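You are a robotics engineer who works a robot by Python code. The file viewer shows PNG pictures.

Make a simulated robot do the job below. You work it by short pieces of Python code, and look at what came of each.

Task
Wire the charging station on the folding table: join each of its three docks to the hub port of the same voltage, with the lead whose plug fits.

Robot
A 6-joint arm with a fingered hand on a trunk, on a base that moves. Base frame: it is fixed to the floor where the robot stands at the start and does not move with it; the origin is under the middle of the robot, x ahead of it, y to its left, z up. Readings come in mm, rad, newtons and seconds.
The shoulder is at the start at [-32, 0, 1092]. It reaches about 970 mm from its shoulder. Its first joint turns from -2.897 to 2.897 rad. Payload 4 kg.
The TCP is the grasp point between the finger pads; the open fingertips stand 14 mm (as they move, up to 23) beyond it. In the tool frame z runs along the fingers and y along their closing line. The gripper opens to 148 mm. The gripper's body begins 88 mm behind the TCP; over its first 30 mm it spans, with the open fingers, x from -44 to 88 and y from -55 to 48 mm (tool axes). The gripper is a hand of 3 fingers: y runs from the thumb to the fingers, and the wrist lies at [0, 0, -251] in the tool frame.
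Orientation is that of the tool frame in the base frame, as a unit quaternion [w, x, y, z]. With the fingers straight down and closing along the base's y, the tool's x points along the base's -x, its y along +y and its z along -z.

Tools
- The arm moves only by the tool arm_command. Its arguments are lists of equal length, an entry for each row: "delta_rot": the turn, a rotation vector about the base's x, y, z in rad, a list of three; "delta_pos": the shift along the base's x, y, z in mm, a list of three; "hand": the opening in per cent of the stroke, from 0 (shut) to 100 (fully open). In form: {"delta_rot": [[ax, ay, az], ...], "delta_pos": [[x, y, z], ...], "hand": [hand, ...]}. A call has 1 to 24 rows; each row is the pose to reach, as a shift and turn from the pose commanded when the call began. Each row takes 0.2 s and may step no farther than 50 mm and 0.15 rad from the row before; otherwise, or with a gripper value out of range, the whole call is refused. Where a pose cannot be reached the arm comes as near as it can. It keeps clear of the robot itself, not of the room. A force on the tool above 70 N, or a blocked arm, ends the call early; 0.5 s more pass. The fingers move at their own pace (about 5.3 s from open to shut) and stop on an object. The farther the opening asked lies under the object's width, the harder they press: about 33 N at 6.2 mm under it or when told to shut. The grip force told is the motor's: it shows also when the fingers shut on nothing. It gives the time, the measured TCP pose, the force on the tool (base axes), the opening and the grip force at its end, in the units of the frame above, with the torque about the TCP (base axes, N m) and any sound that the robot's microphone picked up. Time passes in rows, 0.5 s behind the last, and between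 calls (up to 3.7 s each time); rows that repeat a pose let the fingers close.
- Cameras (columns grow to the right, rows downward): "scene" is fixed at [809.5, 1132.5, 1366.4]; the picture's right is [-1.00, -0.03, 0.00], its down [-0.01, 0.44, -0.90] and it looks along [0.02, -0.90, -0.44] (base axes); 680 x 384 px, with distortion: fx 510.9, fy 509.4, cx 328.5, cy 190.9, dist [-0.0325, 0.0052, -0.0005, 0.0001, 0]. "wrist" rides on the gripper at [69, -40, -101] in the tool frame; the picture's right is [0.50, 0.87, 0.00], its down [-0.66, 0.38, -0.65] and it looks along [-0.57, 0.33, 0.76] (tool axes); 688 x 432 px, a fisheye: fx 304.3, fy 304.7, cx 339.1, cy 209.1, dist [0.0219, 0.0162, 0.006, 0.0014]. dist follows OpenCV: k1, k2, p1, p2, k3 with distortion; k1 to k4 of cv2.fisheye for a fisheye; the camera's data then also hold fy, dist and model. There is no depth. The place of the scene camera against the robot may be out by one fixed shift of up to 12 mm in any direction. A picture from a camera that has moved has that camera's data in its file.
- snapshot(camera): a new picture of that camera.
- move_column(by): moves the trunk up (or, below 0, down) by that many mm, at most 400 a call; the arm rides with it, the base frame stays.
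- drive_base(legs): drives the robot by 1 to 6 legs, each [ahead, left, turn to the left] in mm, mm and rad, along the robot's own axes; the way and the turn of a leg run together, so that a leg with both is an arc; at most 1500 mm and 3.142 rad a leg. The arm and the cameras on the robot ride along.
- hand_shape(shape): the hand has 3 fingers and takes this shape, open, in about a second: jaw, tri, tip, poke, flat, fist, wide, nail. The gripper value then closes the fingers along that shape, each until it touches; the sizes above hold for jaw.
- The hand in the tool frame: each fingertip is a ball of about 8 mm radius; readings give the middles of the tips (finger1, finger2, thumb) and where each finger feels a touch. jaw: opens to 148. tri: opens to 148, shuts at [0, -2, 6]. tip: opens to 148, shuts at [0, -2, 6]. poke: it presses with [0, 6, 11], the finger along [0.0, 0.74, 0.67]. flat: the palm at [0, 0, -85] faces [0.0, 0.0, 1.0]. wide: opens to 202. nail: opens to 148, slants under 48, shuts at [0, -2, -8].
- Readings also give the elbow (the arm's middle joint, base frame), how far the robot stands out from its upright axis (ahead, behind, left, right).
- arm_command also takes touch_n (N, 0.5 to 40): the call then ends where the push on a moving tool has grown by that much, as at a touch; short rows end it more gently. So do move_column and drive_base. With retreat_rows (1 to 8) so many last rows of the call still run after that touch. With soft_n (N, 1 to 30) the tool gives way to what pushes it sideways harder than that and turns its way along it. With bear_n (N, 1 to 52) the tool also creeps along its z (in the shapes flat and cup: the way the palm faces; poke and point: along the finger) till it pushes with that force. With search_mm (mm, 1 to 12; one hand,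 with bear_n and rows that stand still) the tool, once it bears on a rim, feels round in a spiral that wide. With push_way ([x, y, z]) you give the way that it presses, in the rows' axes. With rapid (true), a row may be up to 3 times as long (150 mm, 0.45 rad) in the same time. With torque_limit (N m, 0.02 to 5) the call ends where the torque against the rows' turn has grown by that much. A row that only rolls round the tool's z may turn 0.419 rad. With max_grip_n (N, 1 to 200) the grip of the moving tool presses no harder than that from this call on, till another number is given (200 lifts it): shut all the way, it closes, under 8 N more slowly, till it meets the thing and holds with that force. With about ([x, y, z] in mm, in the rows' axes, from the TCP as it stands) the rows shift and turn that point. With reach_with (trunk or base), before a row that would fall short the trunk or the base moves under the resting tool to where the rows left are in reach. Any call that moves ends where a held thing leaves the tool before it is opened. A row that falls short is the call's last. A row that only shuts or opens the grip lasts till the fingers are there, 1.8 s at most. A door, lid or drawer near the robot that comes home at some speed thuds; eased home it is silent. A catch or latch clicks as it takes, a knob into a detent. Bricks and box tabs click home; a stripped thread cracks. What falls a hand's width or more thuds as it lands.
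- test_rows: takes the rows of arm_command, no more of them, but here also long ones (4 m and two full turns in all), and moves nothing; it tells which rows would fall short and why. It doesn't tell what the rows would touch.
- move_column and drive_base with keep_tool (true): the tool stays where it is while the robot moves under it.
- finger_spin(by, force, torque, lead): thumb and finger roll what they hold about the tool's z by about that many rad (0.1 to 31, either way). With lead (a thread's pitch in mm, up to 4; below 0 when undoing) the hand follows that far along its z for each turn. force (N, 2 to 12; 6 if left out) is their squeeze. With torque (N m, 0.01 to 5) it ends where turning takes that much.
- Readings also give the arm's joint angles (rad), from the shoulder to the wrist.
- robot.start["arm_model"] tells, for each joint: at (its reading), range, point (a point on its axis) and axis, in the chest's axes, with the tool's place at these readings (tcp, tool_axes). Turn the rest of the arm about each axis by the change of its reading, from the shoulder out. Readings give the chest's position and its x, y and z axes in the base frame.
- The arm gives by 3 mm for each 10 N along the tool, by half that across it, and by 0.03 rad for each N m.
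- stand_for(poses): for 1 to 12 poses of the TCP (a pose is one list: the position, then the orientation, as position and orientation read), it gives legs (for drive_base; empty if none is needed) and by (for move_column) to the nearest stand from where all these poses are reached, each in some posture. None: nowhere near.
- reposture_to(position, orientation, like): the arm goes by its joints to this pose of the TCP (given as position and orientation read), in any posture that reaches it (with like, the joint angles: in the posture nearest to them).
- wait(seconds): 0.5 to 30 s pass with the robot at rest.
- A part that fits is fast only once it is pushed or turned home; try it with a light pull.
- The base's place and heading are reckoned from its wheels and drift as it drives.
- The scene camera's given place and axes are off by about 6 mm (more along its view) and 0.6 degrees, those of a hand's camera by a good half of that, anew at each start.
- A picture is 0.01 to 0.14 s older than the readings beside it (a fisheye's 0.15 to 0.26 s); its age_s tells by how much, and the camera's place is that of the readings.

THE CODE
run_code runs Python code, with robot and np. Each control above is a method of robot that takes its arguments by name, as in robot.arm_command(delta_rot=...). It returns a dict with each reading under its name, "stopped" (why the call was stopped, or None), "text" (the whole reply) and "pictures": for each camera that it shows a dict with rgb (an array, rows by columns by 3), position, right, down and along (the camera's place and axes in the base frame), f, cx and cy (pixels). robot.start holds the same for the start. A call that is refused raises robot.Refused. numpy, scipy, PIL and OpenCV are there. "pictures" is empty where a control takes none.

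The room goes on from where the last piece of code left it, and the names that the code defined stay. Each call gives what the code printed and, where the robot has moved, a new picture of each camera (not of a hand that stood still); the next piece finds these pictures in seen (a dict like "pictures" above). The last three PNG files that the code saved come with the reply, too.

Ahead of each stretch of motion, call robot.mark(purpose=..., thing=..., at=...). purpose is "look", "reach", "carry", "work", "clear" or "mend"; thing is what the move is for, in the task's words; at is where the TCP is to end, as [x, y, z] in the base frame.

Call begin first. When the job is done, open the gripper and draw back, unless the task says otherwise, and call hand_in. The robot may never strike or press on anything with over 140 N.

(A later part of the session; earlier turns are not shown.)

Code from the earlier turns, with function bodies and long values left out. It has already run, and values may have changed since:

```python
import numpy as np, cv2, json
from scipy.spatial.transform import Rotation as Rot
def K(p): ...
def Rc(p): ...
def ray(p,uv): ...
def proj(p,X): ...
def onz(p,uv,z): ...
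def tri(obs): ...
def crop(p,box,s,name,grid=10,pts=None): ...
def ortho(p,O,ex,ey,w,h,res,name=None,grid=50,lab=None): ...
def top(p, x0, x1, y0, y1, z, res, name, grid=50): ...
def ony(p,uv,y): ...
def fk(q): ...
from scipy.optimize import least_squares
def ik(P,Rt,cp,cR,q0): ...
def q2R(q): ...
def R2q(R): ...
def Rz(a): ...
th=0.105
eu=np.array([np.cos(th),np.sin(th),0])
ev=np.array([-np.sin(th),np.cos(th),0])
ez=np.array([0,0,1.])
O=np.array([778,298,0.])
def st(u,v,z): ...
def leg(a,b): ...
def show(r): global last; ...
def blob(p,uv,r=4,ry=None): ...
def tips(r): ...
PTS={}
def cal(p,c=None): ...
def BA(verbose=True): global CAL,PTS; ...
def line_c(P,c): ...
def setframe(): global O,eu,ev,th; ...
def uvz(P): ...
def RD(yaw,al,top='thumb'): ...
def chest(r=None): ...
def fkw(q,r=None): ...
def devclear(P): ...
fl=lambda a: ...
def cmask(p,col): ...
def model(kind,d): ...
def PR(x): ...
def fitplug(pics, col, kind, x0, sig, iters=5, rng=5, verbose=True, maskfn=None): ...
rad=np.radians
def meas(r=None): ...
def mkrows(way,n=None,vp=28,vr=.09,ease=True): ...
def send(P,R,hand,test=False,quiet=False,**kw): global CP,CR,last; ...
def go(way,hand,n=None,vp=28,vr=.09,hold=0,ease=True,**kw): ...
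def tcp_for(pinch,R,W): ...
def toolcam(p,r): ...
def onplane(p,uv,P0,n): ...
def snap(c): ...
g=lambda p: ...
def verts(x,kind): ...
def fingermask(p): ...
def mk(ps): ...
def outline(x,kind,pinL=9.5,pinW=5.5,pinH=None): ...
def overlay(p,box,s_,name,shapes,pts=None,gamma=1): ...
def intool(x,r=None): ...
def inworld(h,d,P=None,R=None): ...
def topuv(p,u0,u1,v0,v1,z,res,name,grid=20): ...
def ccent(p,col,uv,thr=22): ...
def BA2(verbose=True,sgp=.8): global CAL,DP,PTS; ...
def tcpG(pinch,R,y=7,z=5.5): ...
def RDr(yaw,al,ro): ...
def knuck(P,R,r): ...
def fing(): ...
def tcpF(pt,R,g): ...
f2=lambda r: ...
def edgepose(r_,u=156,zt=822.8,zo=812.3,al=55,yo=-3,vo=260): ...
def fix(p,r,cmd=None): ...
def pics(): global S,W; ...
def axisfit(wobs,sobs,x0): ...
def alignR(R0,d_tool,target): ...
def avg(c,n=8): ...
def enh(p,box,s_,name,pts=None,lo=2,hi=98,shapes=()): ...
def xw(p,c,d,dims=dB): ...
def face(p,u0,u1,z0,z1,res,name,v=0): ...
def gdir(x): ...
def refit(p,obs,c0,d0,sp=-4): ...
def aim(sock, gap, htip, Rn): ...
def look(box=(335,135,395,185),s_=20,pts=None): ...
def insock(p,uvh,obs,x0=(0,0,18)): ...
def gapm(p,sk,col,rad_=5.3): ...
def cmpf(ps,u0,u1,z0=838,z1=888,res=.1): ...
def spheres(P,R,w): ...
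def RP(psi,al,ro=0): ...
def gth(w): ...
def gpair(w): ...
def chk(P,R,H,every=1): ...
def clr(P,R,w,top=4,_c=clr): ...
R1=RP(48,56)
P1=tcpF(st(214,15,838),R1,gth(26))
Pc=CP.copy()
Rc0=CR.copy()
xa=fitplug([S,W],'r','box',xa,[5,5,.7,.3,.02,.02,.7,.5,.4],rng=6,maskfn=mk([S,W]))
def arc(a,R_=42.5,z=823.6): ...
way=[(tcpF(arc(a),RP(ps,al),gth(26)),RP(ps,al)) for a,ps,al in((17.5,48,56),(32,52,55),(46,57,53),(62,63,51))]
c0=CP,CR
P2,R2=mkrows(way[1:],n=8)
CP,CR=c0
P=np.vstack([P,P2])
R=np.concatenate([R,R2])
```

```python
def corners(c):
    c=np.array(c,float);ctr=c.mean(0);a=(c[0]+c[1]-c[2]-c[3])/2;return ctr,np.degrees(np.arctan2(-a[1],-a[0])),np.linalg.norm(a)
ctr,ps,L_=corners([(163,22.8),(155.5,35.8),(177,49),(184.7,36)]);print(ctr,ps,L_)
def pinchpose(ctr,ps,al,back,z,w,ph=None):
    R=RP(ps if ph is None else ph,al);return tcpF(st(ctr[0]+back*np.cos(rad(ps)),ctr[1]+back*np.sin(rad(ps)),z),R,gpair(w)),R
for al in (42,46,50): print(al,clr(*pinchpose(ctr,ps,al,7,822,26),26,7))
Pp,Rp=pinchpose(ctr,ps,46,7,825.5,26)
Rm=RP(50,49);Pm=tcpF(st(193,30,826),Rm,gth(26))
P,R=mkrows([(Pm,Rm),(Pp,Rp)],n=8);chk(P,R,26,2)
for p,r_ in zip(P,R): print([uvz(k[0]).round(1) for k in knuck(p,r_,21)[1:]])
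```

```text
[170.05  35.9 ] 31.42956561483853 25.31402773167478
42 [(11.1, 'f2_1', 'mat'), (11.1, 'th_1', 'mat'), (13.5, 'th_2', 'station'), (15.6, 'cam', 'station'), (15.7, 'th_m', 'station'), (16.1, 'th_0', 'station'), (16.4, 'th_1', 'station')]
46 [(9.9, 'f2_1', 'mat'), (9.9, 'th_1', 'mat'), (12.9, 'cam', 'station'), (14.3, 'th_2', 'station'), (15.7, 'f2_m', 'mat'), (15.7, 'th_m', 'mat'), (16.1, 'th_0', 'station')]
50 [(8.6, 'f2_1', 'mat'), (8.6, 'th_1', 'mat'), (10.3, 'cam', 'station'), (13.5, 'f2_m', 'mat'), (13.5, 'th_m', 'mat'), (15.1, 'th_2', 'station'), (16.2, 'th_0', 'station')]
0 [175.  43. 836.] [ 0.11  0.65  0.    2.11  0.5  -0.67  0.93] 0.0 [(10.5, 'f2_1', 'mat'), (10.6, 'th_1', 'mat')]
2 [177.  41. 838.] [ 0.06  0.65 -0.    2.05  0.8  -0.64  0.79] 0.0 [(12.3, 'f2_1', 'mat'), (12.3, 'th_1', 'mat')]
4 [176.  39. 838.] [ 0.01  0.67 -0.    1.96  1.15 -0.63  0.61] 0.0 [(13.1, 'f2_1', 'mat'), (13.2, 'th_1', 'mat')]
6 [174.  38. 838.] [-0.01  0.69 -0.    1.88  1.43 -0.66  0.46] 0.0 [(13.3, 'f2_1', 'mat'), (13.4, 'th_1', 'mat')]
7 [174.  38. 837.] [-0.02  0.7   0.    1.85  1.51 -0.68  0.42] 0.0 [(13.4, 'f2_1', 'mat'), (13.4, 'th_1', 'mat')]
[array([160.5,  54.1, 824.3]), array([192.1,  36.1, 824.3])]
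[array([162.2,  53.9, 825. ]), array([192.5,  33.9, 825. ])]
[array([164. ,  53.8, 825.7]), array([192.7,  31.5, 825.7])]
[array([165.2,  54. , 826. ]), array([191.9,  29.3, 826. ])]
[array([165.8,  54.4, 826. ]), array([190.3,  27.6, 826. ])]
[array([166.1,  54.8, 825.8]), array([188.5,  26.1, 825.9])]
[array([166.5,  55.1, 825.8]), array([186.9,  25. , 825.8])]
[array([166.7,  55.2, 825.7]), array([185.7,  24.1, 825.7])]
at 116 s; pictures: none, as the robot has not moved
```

```python
Pp,Rp=pinchpose(ctr,ps,46,8,824.3,26)
robot.mark(purpose='reach',thing='red lead USB plug',at=fl(Pp))
r=go([(Pm,Rm),(Pp,Rp)],26,n=8,touch_n=6);fing()
pics();W['rgb']=avg('wrist')['rgb'];print(W['P']-CP);topuv(W,130,230,-10,80,823.3,.1,'a.png',10)
```

```text
time: 117.9
position: [969.4, 387.4, 835.8]
wrist_force: [-0.1, 0.6, -0.7]
torque: [-0.01, -0.01, -0.01]
grip_width: 26.5
gripper_force: 0.1
fingertips: [[19.2, 11.5, 4.9], [-19.0, 10.3, 6.3], [-0.1, -20.7, 5.5]]
joint angles: [-0.023, 0.698, 0.0, 1.857, 1.499, -0.679, 0.445]
joints allow a turn about the tool's z of: [2.443, -3.316]
robot x, y, heading: [1046.1, 952.1, -1.456]
err [ 1.25  1.17 -0.43] [-0.49 -0.01 -0.11] F(uvz) [-0.03  0.61 -0.7 ]
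tips uvz [[159.4, 30.2, 848.6], [169.1, 57.0, 823.1], [188.0, 26.0, 824.6]] pair 36.3 G [[0.4, -22.4, 4.9], [18.4, 11.3, 6.3], [-17.9, 10.4, 5.5]]
[ 1.72  1.64 -1.21]
at 118 s; pictures: scene, wrist, a.png
```

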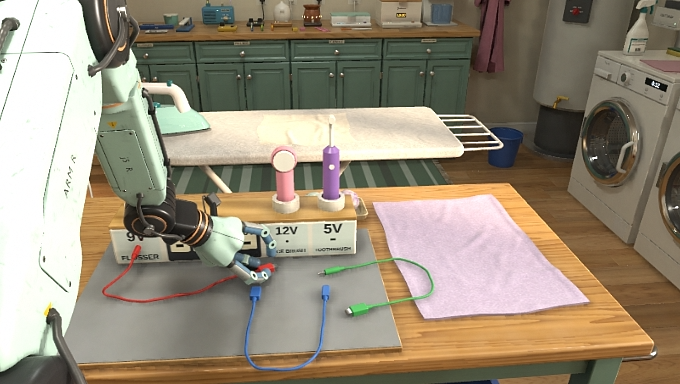

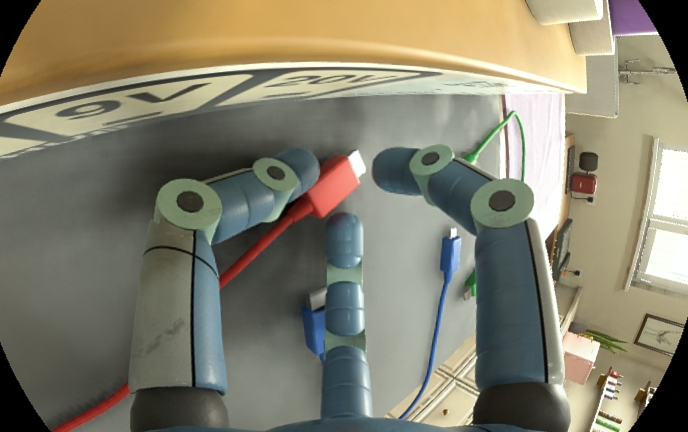

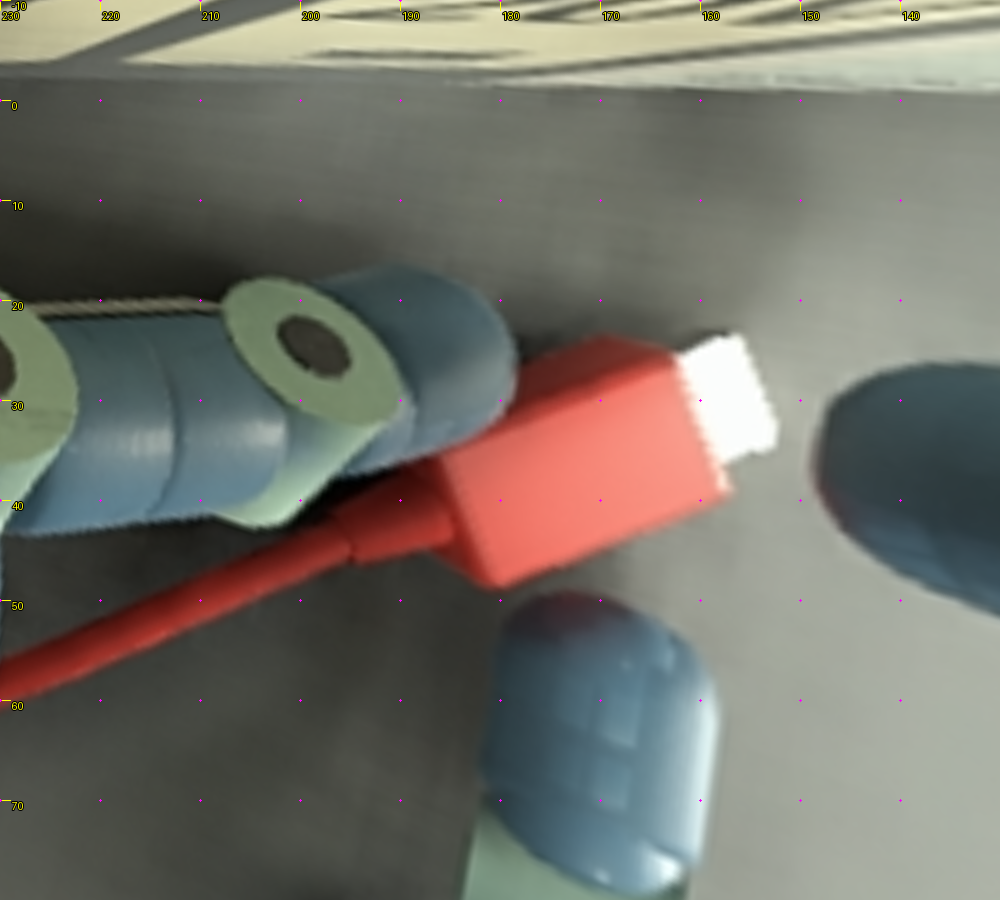

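```python
CP=CP+np.array([1.3,1.4,-1.0])
ctr,ps,L_=corners([(162.3,25.3),(156.8,39),(180.5,49),(186.5,35.5)])
Pp,Rp=pinchpose(ctr,ps,46,8.5,821.6,26,ph=26.5);print(clr(Pp,Rp,26))
P,R=mkrows([(Pp,Rp)],n=3)
P=np.vstack([P,Pp-1.2*ez,Pp-1.7*ez]);R=np.concatenate([R,[Rp,Rp]])
r=send(P,R,[26,26,25,0,0],max_grip_n=7);fing()
pics();W['rgb']=avg('wrist')['rgb'];print(W['P']-CP);crop(W,(270,110,410,250),8,'a.png')
```

```text
[(9.5, 'f2_1', 'mat'), (9.5, 'th_1', 'mat'), (10.1, 'th_2', 'station'), (12.2, 'cam', 'station')]
time: 119.4
position: [970.5, 387.2, 832.0]
wrist_force: [0.5, 0.8, 0.5]
torque: [-0.02, -0.02, 0.01]
grip_width: 13.8
gripper_force: 0.1
fingertips: [[8.2, 4.6, 5.2], [-15.0, 9.9, 5.4], [0.1, -17.7, 7.0]]
touch: [-, [-12.8, 3.6, 7.1], [-3.9, -10.6, 6.0]]
joint angles: [-0.038, 0.728, 0.0, 1.794, 1.641, -0.724, 0.38]
joints allow a turn about the tool's z of: [2.618, -3.316]
robot x, y, heading: [1046.1, 952.1, -1.456]
err [0.07 0.06 0.17] [ 0.1   0.01 -0.15] F(uvz) [0.59 0.74 0.5 ]
tips uvz [[167.8, 34.7, 835.1], [171.4, 54.5, 822.5], [184.7, 26.0, 820.8]] pair 31.5 G [[-0.1, -9.4, 5.2], [16.1, 8.0, 5.4], [-15.4, 8.8, 7.0]]
touch [None, [173.9, 48.5, 820.4], [181.7, 33.6, 821.6]]
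[-0.46  0.23  0.97]
at 119 s; pictures: scene, wrist, a.png
```

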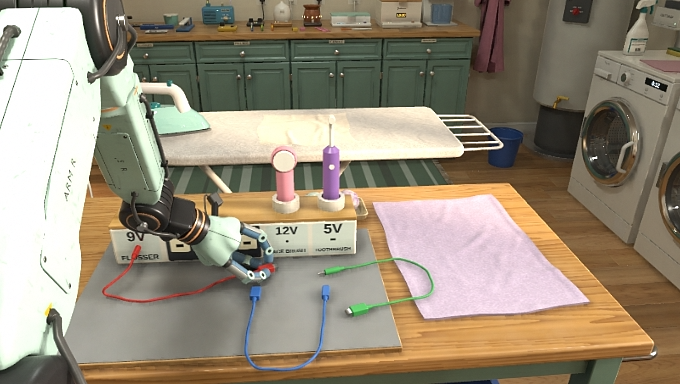

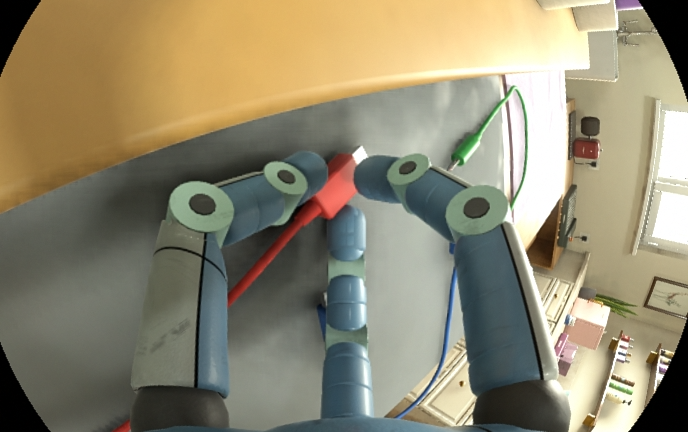

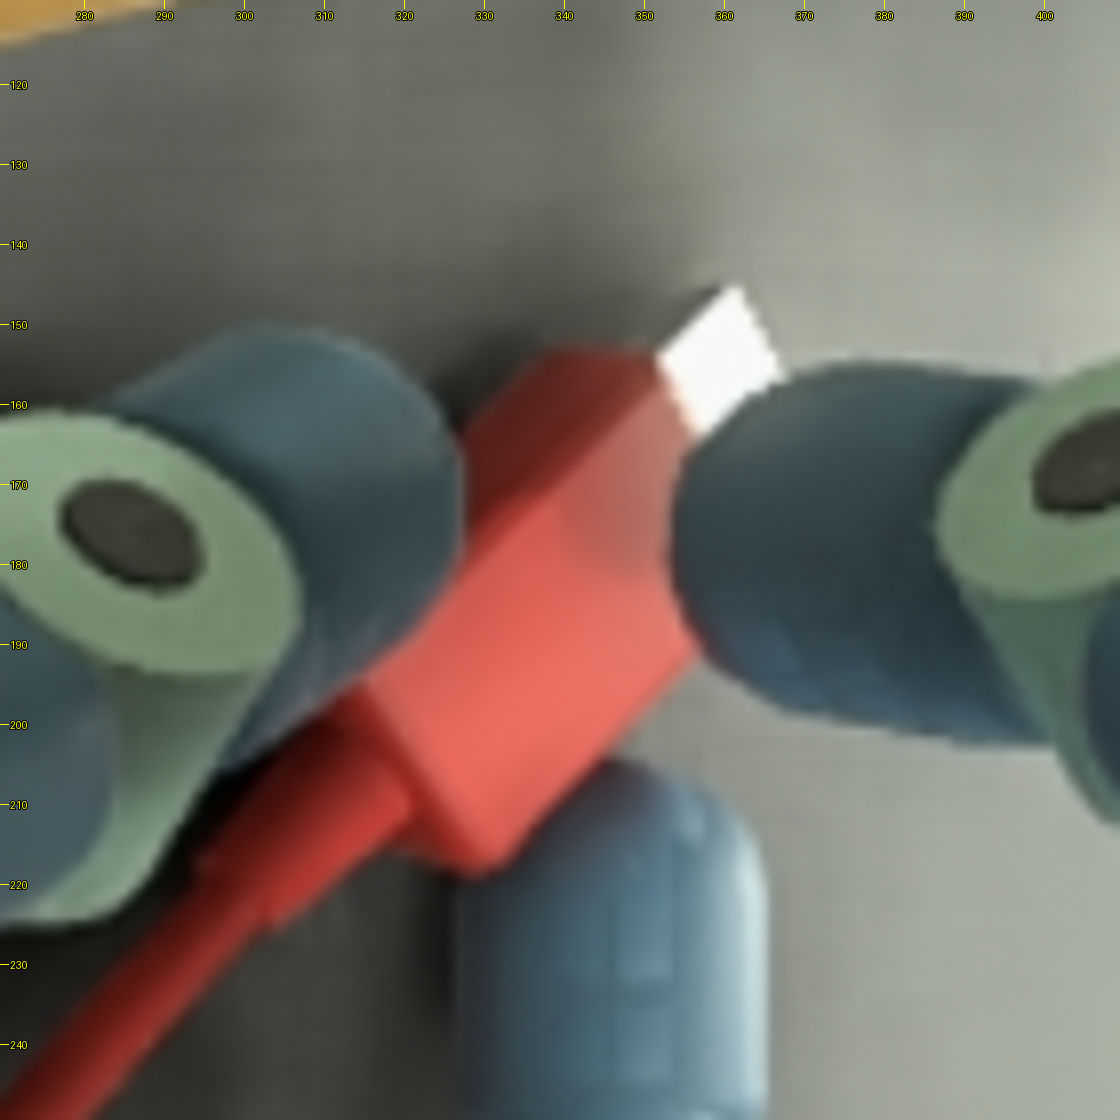

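```python
r=send(np.array([CP-.8*ez]*3),np.array([CR]*3),0);fing()
pics();W['rgb']=avg('wrist')['rgb'];print(W['P']-CP);crop(W,(270,110,410,250),8,'a.png')
```

```text
time: 120.3
position: [971.1, 386.2, 832.6]
wrist_force: [0.3, 0.6, 0.1]
mean force: [-0.32, 0.05, 0.29]
torque: [0.0, 0.03, -0.03]
grip_width: 12.5
gripper_force: 7.6
fingertips: [[0.4, 0.9, 1.8], [-13.6, 10.1, 5.8], [0.1, -14.7, 6.1]]
touch: [[-3.2, 2.6, 11.8], [-10.0, 5.2, 6.3], [-3.1, -9.7, 4.7]]
joint angles: [-0.038, 0.73, 0.0, 1.794, 1.639, -0.724, 0.384]
joints allow a turn about the tool's z of: [2.618, -3.316]
robot x, y, heading: [1046.1, 952.1, -1.456]
err [ 0.67 -0.94  1.57] [ 0.1   0.01 -0.15] F(uvz) [0.37 0.56 0.1 ]
tips uvz [[175.5, 38.0, 831.9], [171.0, 52.4, 823.8], [183.7, 27.1, 823.1]] pair 28.3 G [[0.6, -0.8, 1.8], [15.5, 6.7, 5.8], [-12.8, 7.3, 6.1]]
touch [[169.0, 38.4, 823.3], [172.9, 46.7, 823.9], [182.1, 33.0, 823.9]]
[-0.25 -0.11  1.04]
at 120 s; pictures: scene, wrist, a.png
```

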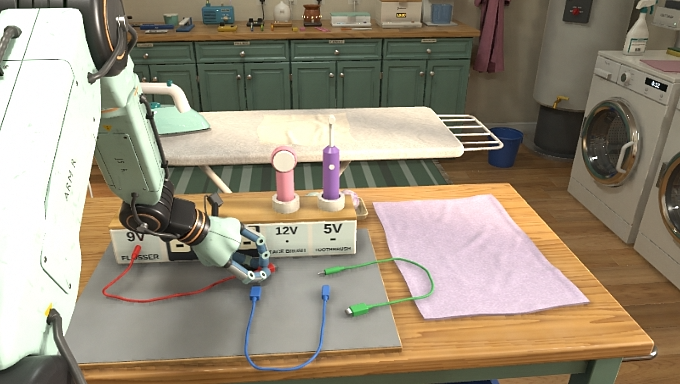

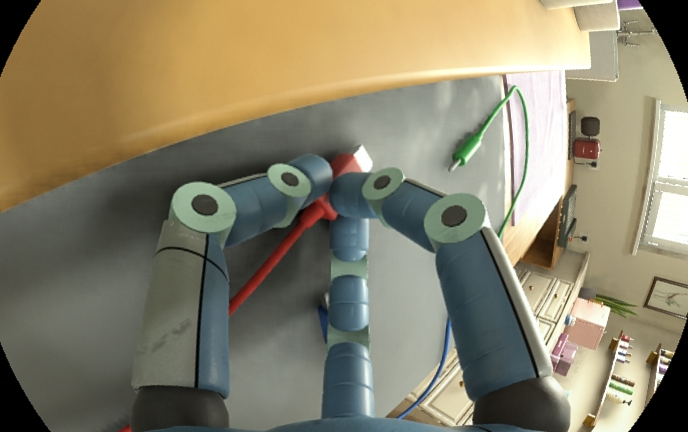

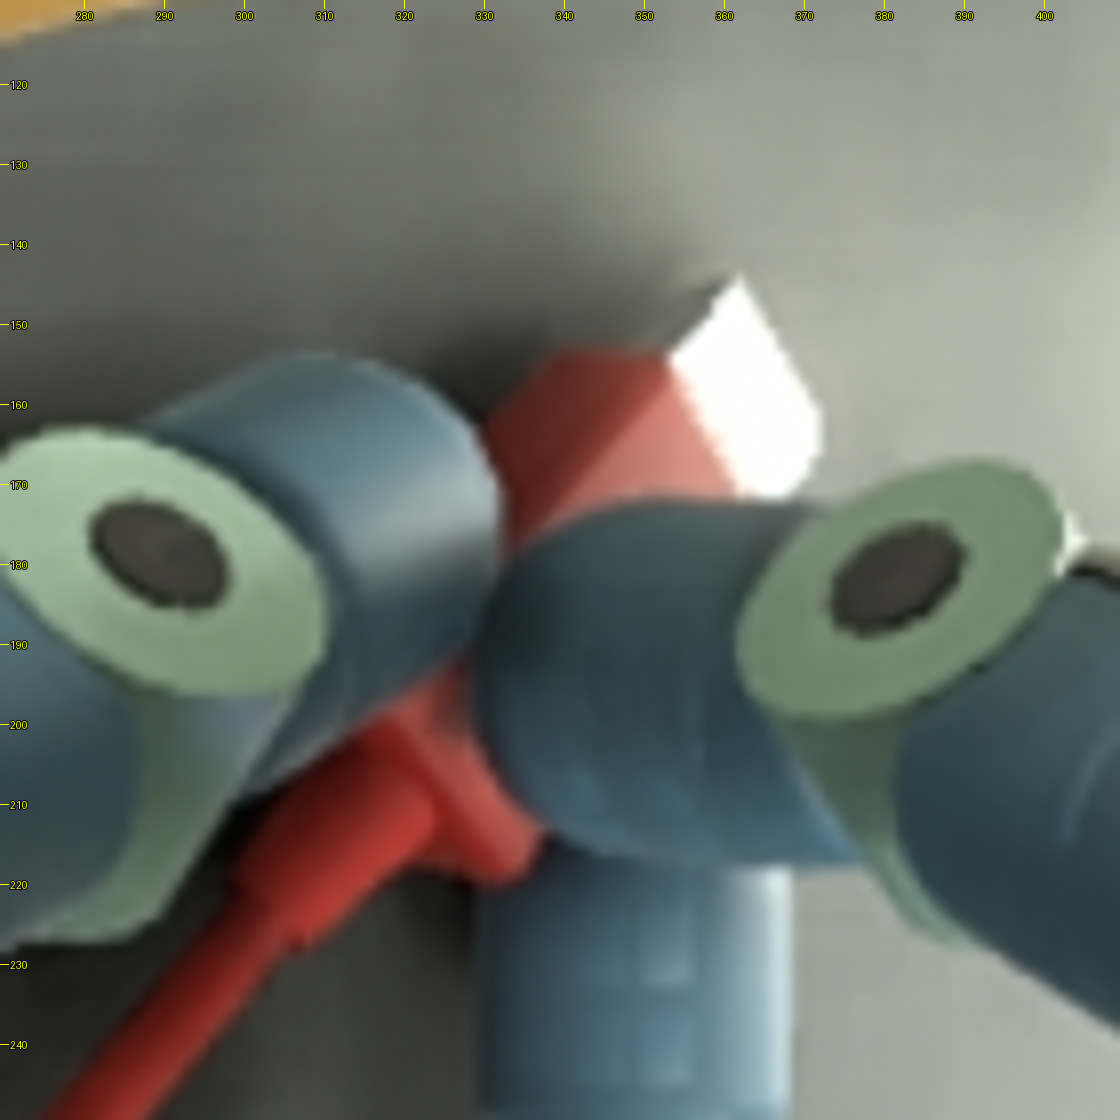

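```python
print({k:uvz(v).round(1).tolist() for k,v in PTS.items() if k[0] in 'dh' and len(k)<4})
Rn=RP(90,46);Pn=tcpF(st(247,50,857.5),Rn,[1,7,6])
robot.mark(purpose='carry',thing='red lead USB plug to the hub 9V port',at=fl(Pn))
way=[(CP+10*ez+2*ev,CR),(tcpF(st(205,58,846),RP(55,46),[1,7,6]),RP(55,46)),(Pn,Rn)]
P,R=mkrows(way,n=17);P=np.vstack([CP+2*ez,P]);R=np.concatenate([[CR],R]);chk(P,R,13,2)
r=send(P,R,0);fing()
pics();W['rgb']=avg('wrist')['rgb'];print(W['P']-CP);crop(W,(280,100,420,240),8,'a.png');S['rgb']=avg('scene')['rgb'];crop(S,(180,220,270,300),12,'b.png')
```

```text
{'d12': [130.0, 0.0, 853.5], 'd5': [43.0, 0.0, 853.5], 'd9': [407.5, 0.0, 853.3], 'h12': [330.7, 0.0, 853.3], 'h20': [205.4, -0.0, 853.3], 'h5': [288.8, -0.0, 853.4], 'h9': [247.5, 0.0, 853.1]}
0 [177.  39. 833.] [-0.04  0.73 -0.    1.8   1.64 -0.72  0.38] 0.0 [(11.3, 'f2_1', 'mat'), (11.3, 'th_1', 'mat')]
2 [180.  43. 843.] [-0.04  0.69  0.    1.85  1.57 -0.7   0.41] 0.0 [(19.2, 'th_2', 'station'), (21.0, 'f2_1', 'mat')]
4 [187.  47. 846.] [-0.03  0.65  0.    1.94  1.38 -0.65  0.49] 0.0 [(24.5, 'f2_1', 'mat'), (24.5, 'th_1', 'mat')]
6 [196.  52. 851.] [-0.01  0.61  0.    2.03  1.13 -0.6   0.6 ] 0.0 [(28.8, 'f2_1', 'mat'), (28.8, 'th_1', 'mat')]
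8 [206.  56. 855.] [ 0.02  0.57 -0.    2.11  0.84 -0.57  0.73] 0.0 [(33.3, 'f2_1', 'mat'), (33.3, 'th_1', 'mat')]
10 [217.  55. 858.] [ 0.06  0.54  0.    2.16  0.54 -0.55  0.86] 0.0 [(34.0, 'f1_0', 'station'), (36.6, 'f2_1', 'mat')]
12 [228.  53. 861.] [ 0.1   0.53  0.    2.18  0.25 -0.53  0.97] 0.0 [(31.2, 'f1_0', 'station'), (37.2, 'f1_1', 'station')]
14 [238.  51. 864.] [ 0.14  0.52 -0.    2.19 -0.   -0.53  1.08] 0.0 [(29.1, 'f1_0', 'station'), (35.3, 'f1_1', 'station')]
16 [245.  50. 866.] [ 0.17  0.52 -0.    2.19 -0.21 -0.53  1.16] 0.0 [(27.6, 'f1_0', 'station'), (33.9, 'f1_1', 'station')]
17 [248.  49. 867.] [ 0.18  0.52 -0.    2.18 -0.28 -0.53  1.19] 0.0 [(27.1, 'f1_0', 'station'), (33.4, 'f1_1', 'station')]
time: 124.4
position: [1038.4, 404.7, 867.4]
wrist_force: [-0.6, 0.5, 1.0]
torque: [-0.01, 0.04, 0.01]
grip_width: 11.8
gripper_force: 7.0
fingertips: [[0.2, -0.2, 2.1], [-14.2, 8.8, 5.4], [0.1, -14.7, 6.1]]
touch: [[-1.5, -3.3, 11.6], [-11.1, 3.5, 5.8], [-3.1, -11.2, 6.1]]
joint angles: [0.178, 0.513, 0.0, 2.185, -0.288, -0.529, 1.201]
joints allow a turn about the tool's z of: [1.745, -4.189]
robot x, y, heading: [1046.1, 952.1, -1.456]
err [-1.53 -0.61  0.7 ] [-0.05 -0.15 -0.19] F(uvz) [-0.54  0.56  1.  ]
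tips uvz [[246.7, 47.5, 866.0], [231.7, 50.7, 857.9], [259.2, 49.6, 858.0]] pair 27.5 G [[-0.3, -0.1, 2.1], [14.7, 7.9, 5.4], [-12.8, 7.3, 6.1]]
touch [[248.5, 42.7, 857.2], [237.9, 50.3, 857.7], [254.6, 50.3, 857.2]]
[-1.02  0.02  0.27]
at 124 s; pictures: scene, wrist, a.png, b.png
```

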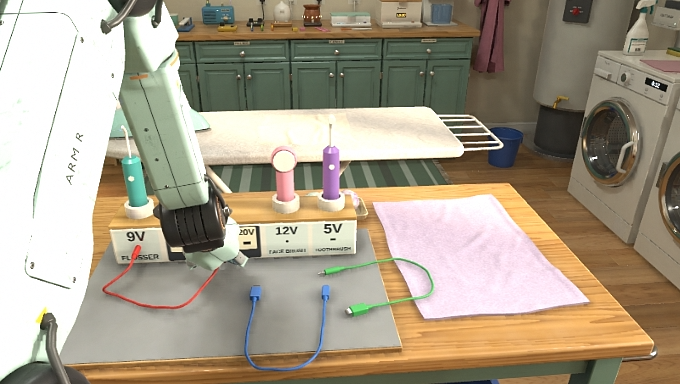

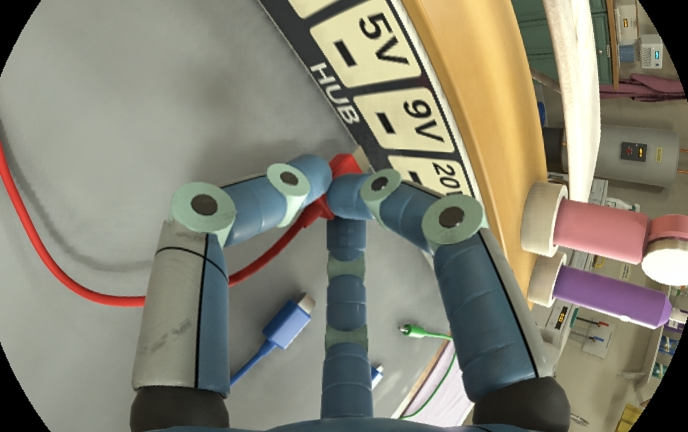

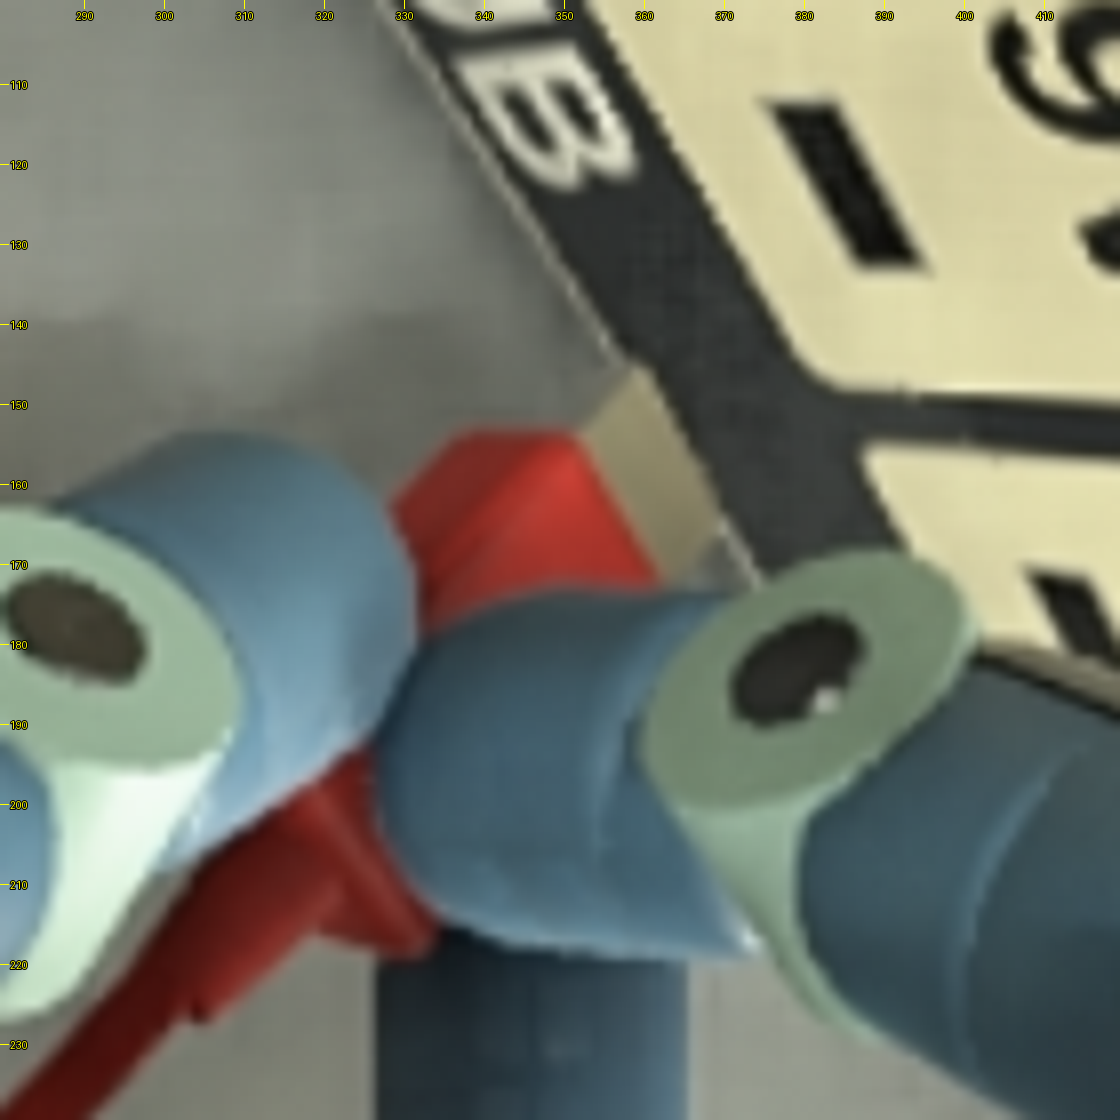

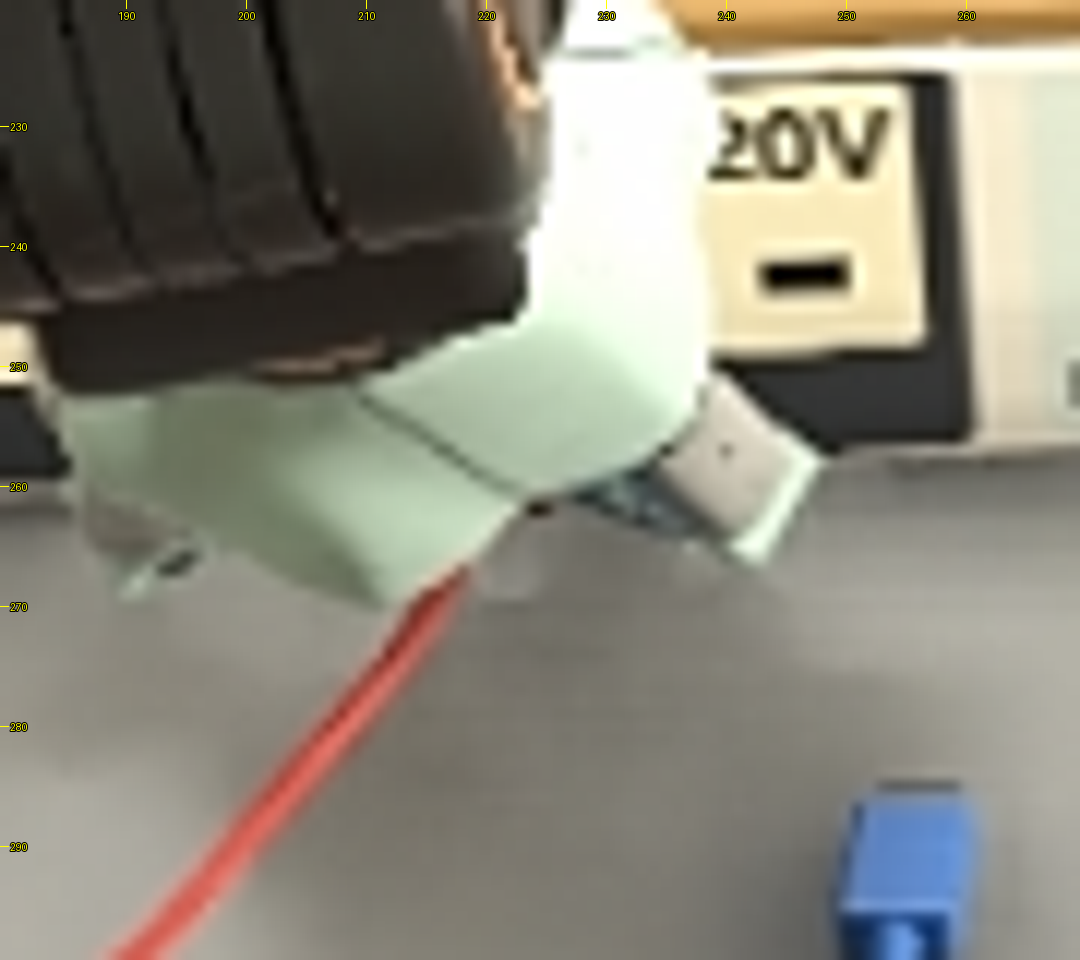

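```python
DA=dict(L=26.,W=15.4,H=9.6,sl=8.6,sw=12.,sh=4.5)
def kp(n,d):
    if n=='rel': return np.array([-d['L']/2-10,0,0])
    if n=='tip': return np.array([d['L']/2+d['sl'],0,0])
    if n[0]=='s': return np.array([d['L']/2+d['sl'],d['sw']/2*(1 if n[2]=='l' else -1),d['sh']/2*(1 if n[1]=='t' else -1)])
    return np.array([d['L']/2*(1 if n[0]=='f' else -1),d['W']/2*(1 if n[2]=='l' else -1),d['H']/2*(1 if n[1]=='t' else -1)])
RS=np.array([-ev,eu,ez]).T   # plug frame when aligned with the sockets
def pnp(p,obs,d,pri=(0,0,0),sa=(3,3,2),dz=4.5,sz=1.2):
    T=p['P']+np.array(p['r']['fingertips'])@p['R'].T;m=(T[1]+T[2])/2;c=cal(p)
    Rr=lambda x:RS@Rot.from_euler('ZYX',x[3:],degrees=True).as_matrix()
    def f(x):
        R=Rr(x);l=R.T@(m-x[:3])
        return np.concatenate([(proj(c,x[:3]+R@kp(n,d))[0]-uv)/.6 for n,uv in obs.items()]+[(x[3:]-pri)/sa,[l[1]/.8,(l[2]-dz)/sz]])
    r=least_squares(f,np.r_[m-8*ev-4*ez,pri]);x=r.x;R=Rr(x);sd=np.sqrt(np.diag(np.linalg.inv(r.jac.T@r.jac)))
    tip=x[:3]+R@kp('tip',d);print('ctr',uvz(x[:3]),'yaw(+u),pitch(down),roll',x[3:],'sd',sd,'tip',uvz(tip),'pinch in plug',R.T@(m-x[:3]),'\nres',r.fun.round(1))
    return tip,R
def slot(p,cs): 
    q=np.array([onplane(cal(p),c,O,ev) for c in cs]);print('slot',[uvz(a)[[0,2]].round(1).tolist() for a in q],uvz(q.mean(0)));return q.mean(0)
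W17=W
tip,Rpl=pnp(W,dict(ftl=(351,153.7),fbl=(337.3,153),rtl=(319,198.5),rtr=(333.3,219.3),stl=(359.5,144),str=(370.3,164.5),rel=(302,221.5)),DA,pri=(0,2,0))
sk=slot(W,[(374.8,112),(384,112),(395.8,133.3),(386.8,133)])
enh(W,(325,130,385,185),18,'a.png')
```

```text
ctr [245.37  42.21 852.45] yaw(+u),pitch(down),roll [-1.29  2.48  5.3 ] sd [0.36 0.35 0.6  0.51 0.71 1.03] tip [244.88  20.64 851.52] pinch in plug [-8.72  0.92  4.63] 
res [ 1.9  1.  -0.  -0.5 -4.2 -4.  -0.2  0.8  0.8  1.1 -1.1 -1.5  2.9  2.9 -0.4  0.2  2.7  1.2  0.1]
slot [[254.8, 851.2], [254.4, 857.2], [241.1, 857.4], [241.2, 851.3]] [247.88   0.   854.28]
at 124 s; pictures: a.png
```

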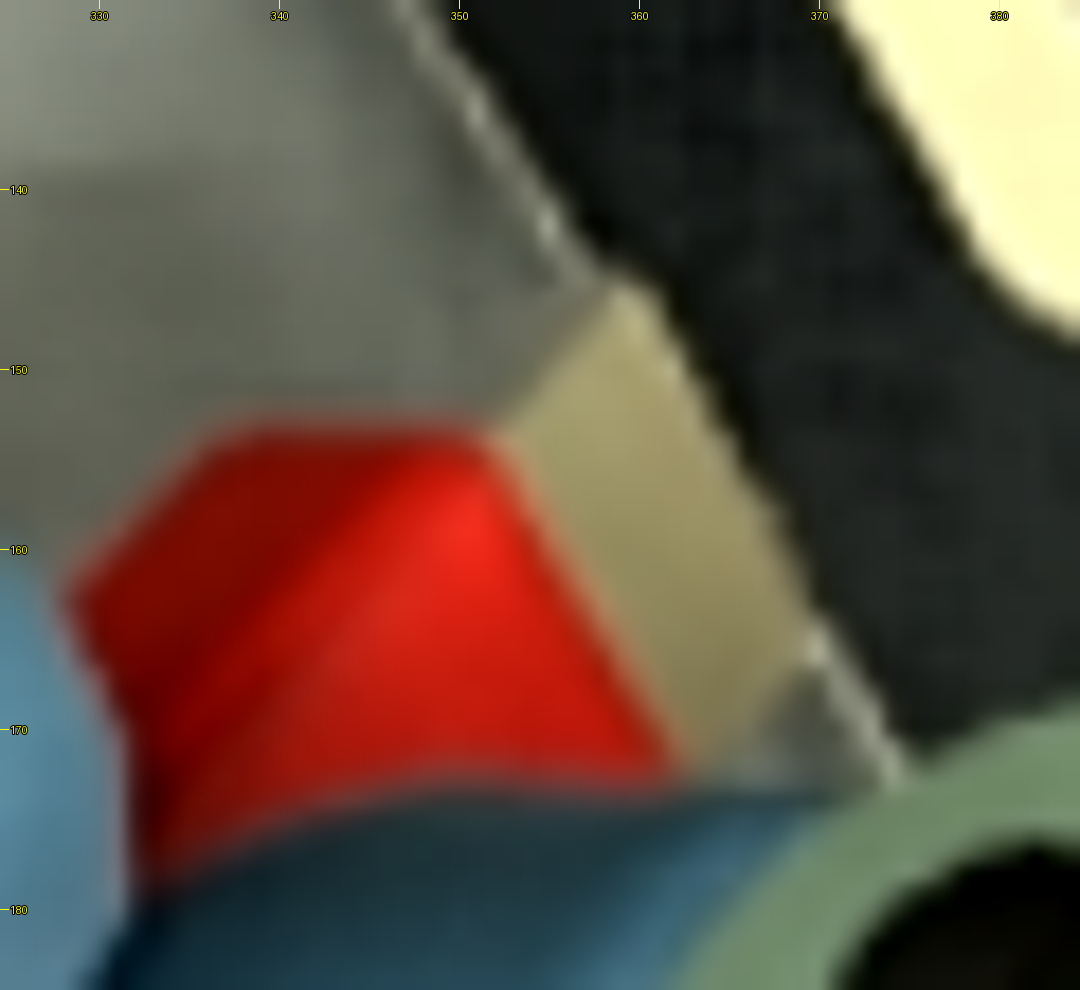

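```python
o119=dict(ftl=(351.3,154.7),fbl=(337.5,153),rtl=(316,195),rtr=(330.5,218.5),stl=(361.5,145.3),rel=(299,220.5))
o120=dict(ftl=(352.8,154.3),fbl=(338,153),rtl=(319,198),rtr=(334,219.5),stl=(361.8,144.4),str=(372,164),rel=(303,222.5))
onow=dict(ftl=(351.2,154),fbl=(337.3,153),rtl=(318.7,197.5),rtr=(333.3,219.3),stl=(359.7,143.8),str=(370.5,164.3),rel=(302,221.5))
c=cal(W);T=W['P']+np.array(last['fingertips'])@W['R'].T;m=(T[1]+T[2])/2
def fj(x):
    d=dict(L=x[0],W=x[1],H=x[2],sl=x[3],sw=12,sh=4.5);r=[(x[:4]-[26,15.4,9.6,8.6])/[1.5,1,1,1.5]]
    for i,(o,sa) in enumerate(((o119,(9,.5,.5)),(o120,(9,2,3)),(onow,(9,5,4)))):
        y=x[4+6*i:10+6*i];R=RS@Rot.from_euler('ZYX',y[3:],degrees=True).as_matrix();l=R.T@(m-y[:3])
        r+=[(proj(c,y[:3]+R@kp(n,d))[0]-uv)/(1.5 if n=='rel' else .6) for n,uv in o.items()]+[y[3:]/sa,[l[1]/1.2]]
    return np.concatenate(r)
r=least_squares(fj,np.r_[26,15.4,9.6,8.6,np.tile(np.r_[m-8*ev-4*ez,0,0,0],3)]);x=r.x;print(x[:4],r.fun.round(1))
for i in range(3): y=x[4+6*i:10+6*i];print(uvz(y[:3]),y[3:])
print(uvz(m))
topuv(W,225,270,10,70,856.8,.06,'a.png',5)
```

```text
[25.5  14.44  9.95  8.62] [-0.3 -1.   0.3  0.   1.4  0.3  0.9  1.5 -2.8 -0.8  1.5 -0.4 -1.4 -0.6  1.5  0.5 -0.3 -0.   0.9 -0.4  1.6  1.3  0.7  0.6 -1.9 -1.2  0.6  0.3 -0.8 -0.3 -0.6
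 -1.1  1.   1.  -0.1  0.6  1.4 -0.   2.2  1.3 -0.5  0.6 -2.2 -1.3  0.8 -0.   0.1  0.5 -0.9 -1.7  1.4  1.4 -0.1  0.5  1.1 -0.2]
[246.17  42.65 853.24] [-3.04 -0.01  0.46]
[246.21  42.82 854.63] [-0.61  1.29  4.27]
[246.39  42.93 854.14] [-0.93  2.67  4.31]
[246.05  50.7  857.52]
at 124 s; pictures: a.png
```

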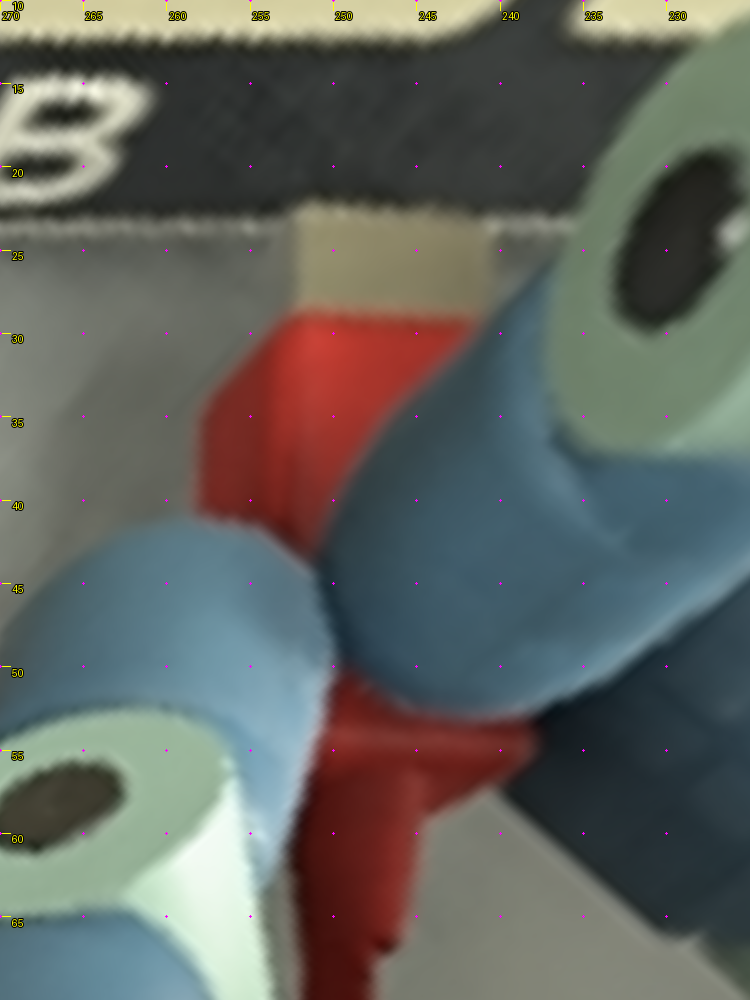

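```python
DA=dict(L=25.5,W=14.5,H=9.9,sl=8.6,sw=12.,sh=4.5)
def lineup(tip,ang,sk,gap):
    Rpl=RS@Rot.from_euler('ZYX',ang,degrees=True).as_matrix();dR=RS@Rpl.T
    return sk+gap*ev-dR@(tip-W['P'])+(CP-W['P']),dR@CR
Pn,Rn=lineup(st(245.5,21.2,852.3),[-1,2.5,3],sk,3)
r=go([(Pn,Rn)],0,n=5,touch_n=3);fing()
pics();W['rgb']=avg('wrist')['rgb'];print(W['P']-CP);enh(W,(330,125,390,180),18,'a.png');crop(W,(280,100,420,240),8,'b.png');face(W,228,262,836,864,.035,'c.png')
```

```text
time: 125.7
position: [1045.5, 388.0, 869.4]
wrist_force: [-0.6, -1.0, -0.3]
torque: [-0.02, 0.0, -0.04]
grip_width: 12.1
gripper_force: 7.1
fingertips: [[0.2, -0.2, 2.1], [-14.2, 8.8, 5.4], [0.1, -14.7, 6.1]]
touch: [[-4.6, 0.2, 9.9], [-10.8, 3.9, 5.9], [-2.5, -10.8, 6.4]]
joint angles: [0.152, 0.541, 0.0, 2.154, -0.19, -0.564, 1.086]
joints allow a turn about the tool's z of: [1.92, -4.014]
robot x, y, heading: [1046.1, 952.1, -1.456]
err [ 1.01 -0.15  2.04] [-0.03 -0.11 -0.49] F(uvz) [-0.71 -0.93 -0.3 ]
tips uvz [[251.8, 30.0, 868.1], [236.4, 32.7, 860.7], [263.8, 32.0, 859.3]] pair 27.5 G [[-0.3, -0.1, 2.1], [14.7, 7.9, 5.4], [-12.8, 7.3, 6.1]]
touch [[248.7, 26.8, 860.1], [242.3, 32.0, 860.4], [259.2, 31.9, 859.1]]
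[0.23 0.34 1.91]
at 126 s; pictures: scene, wrist, a.png, b.png, c.png
```

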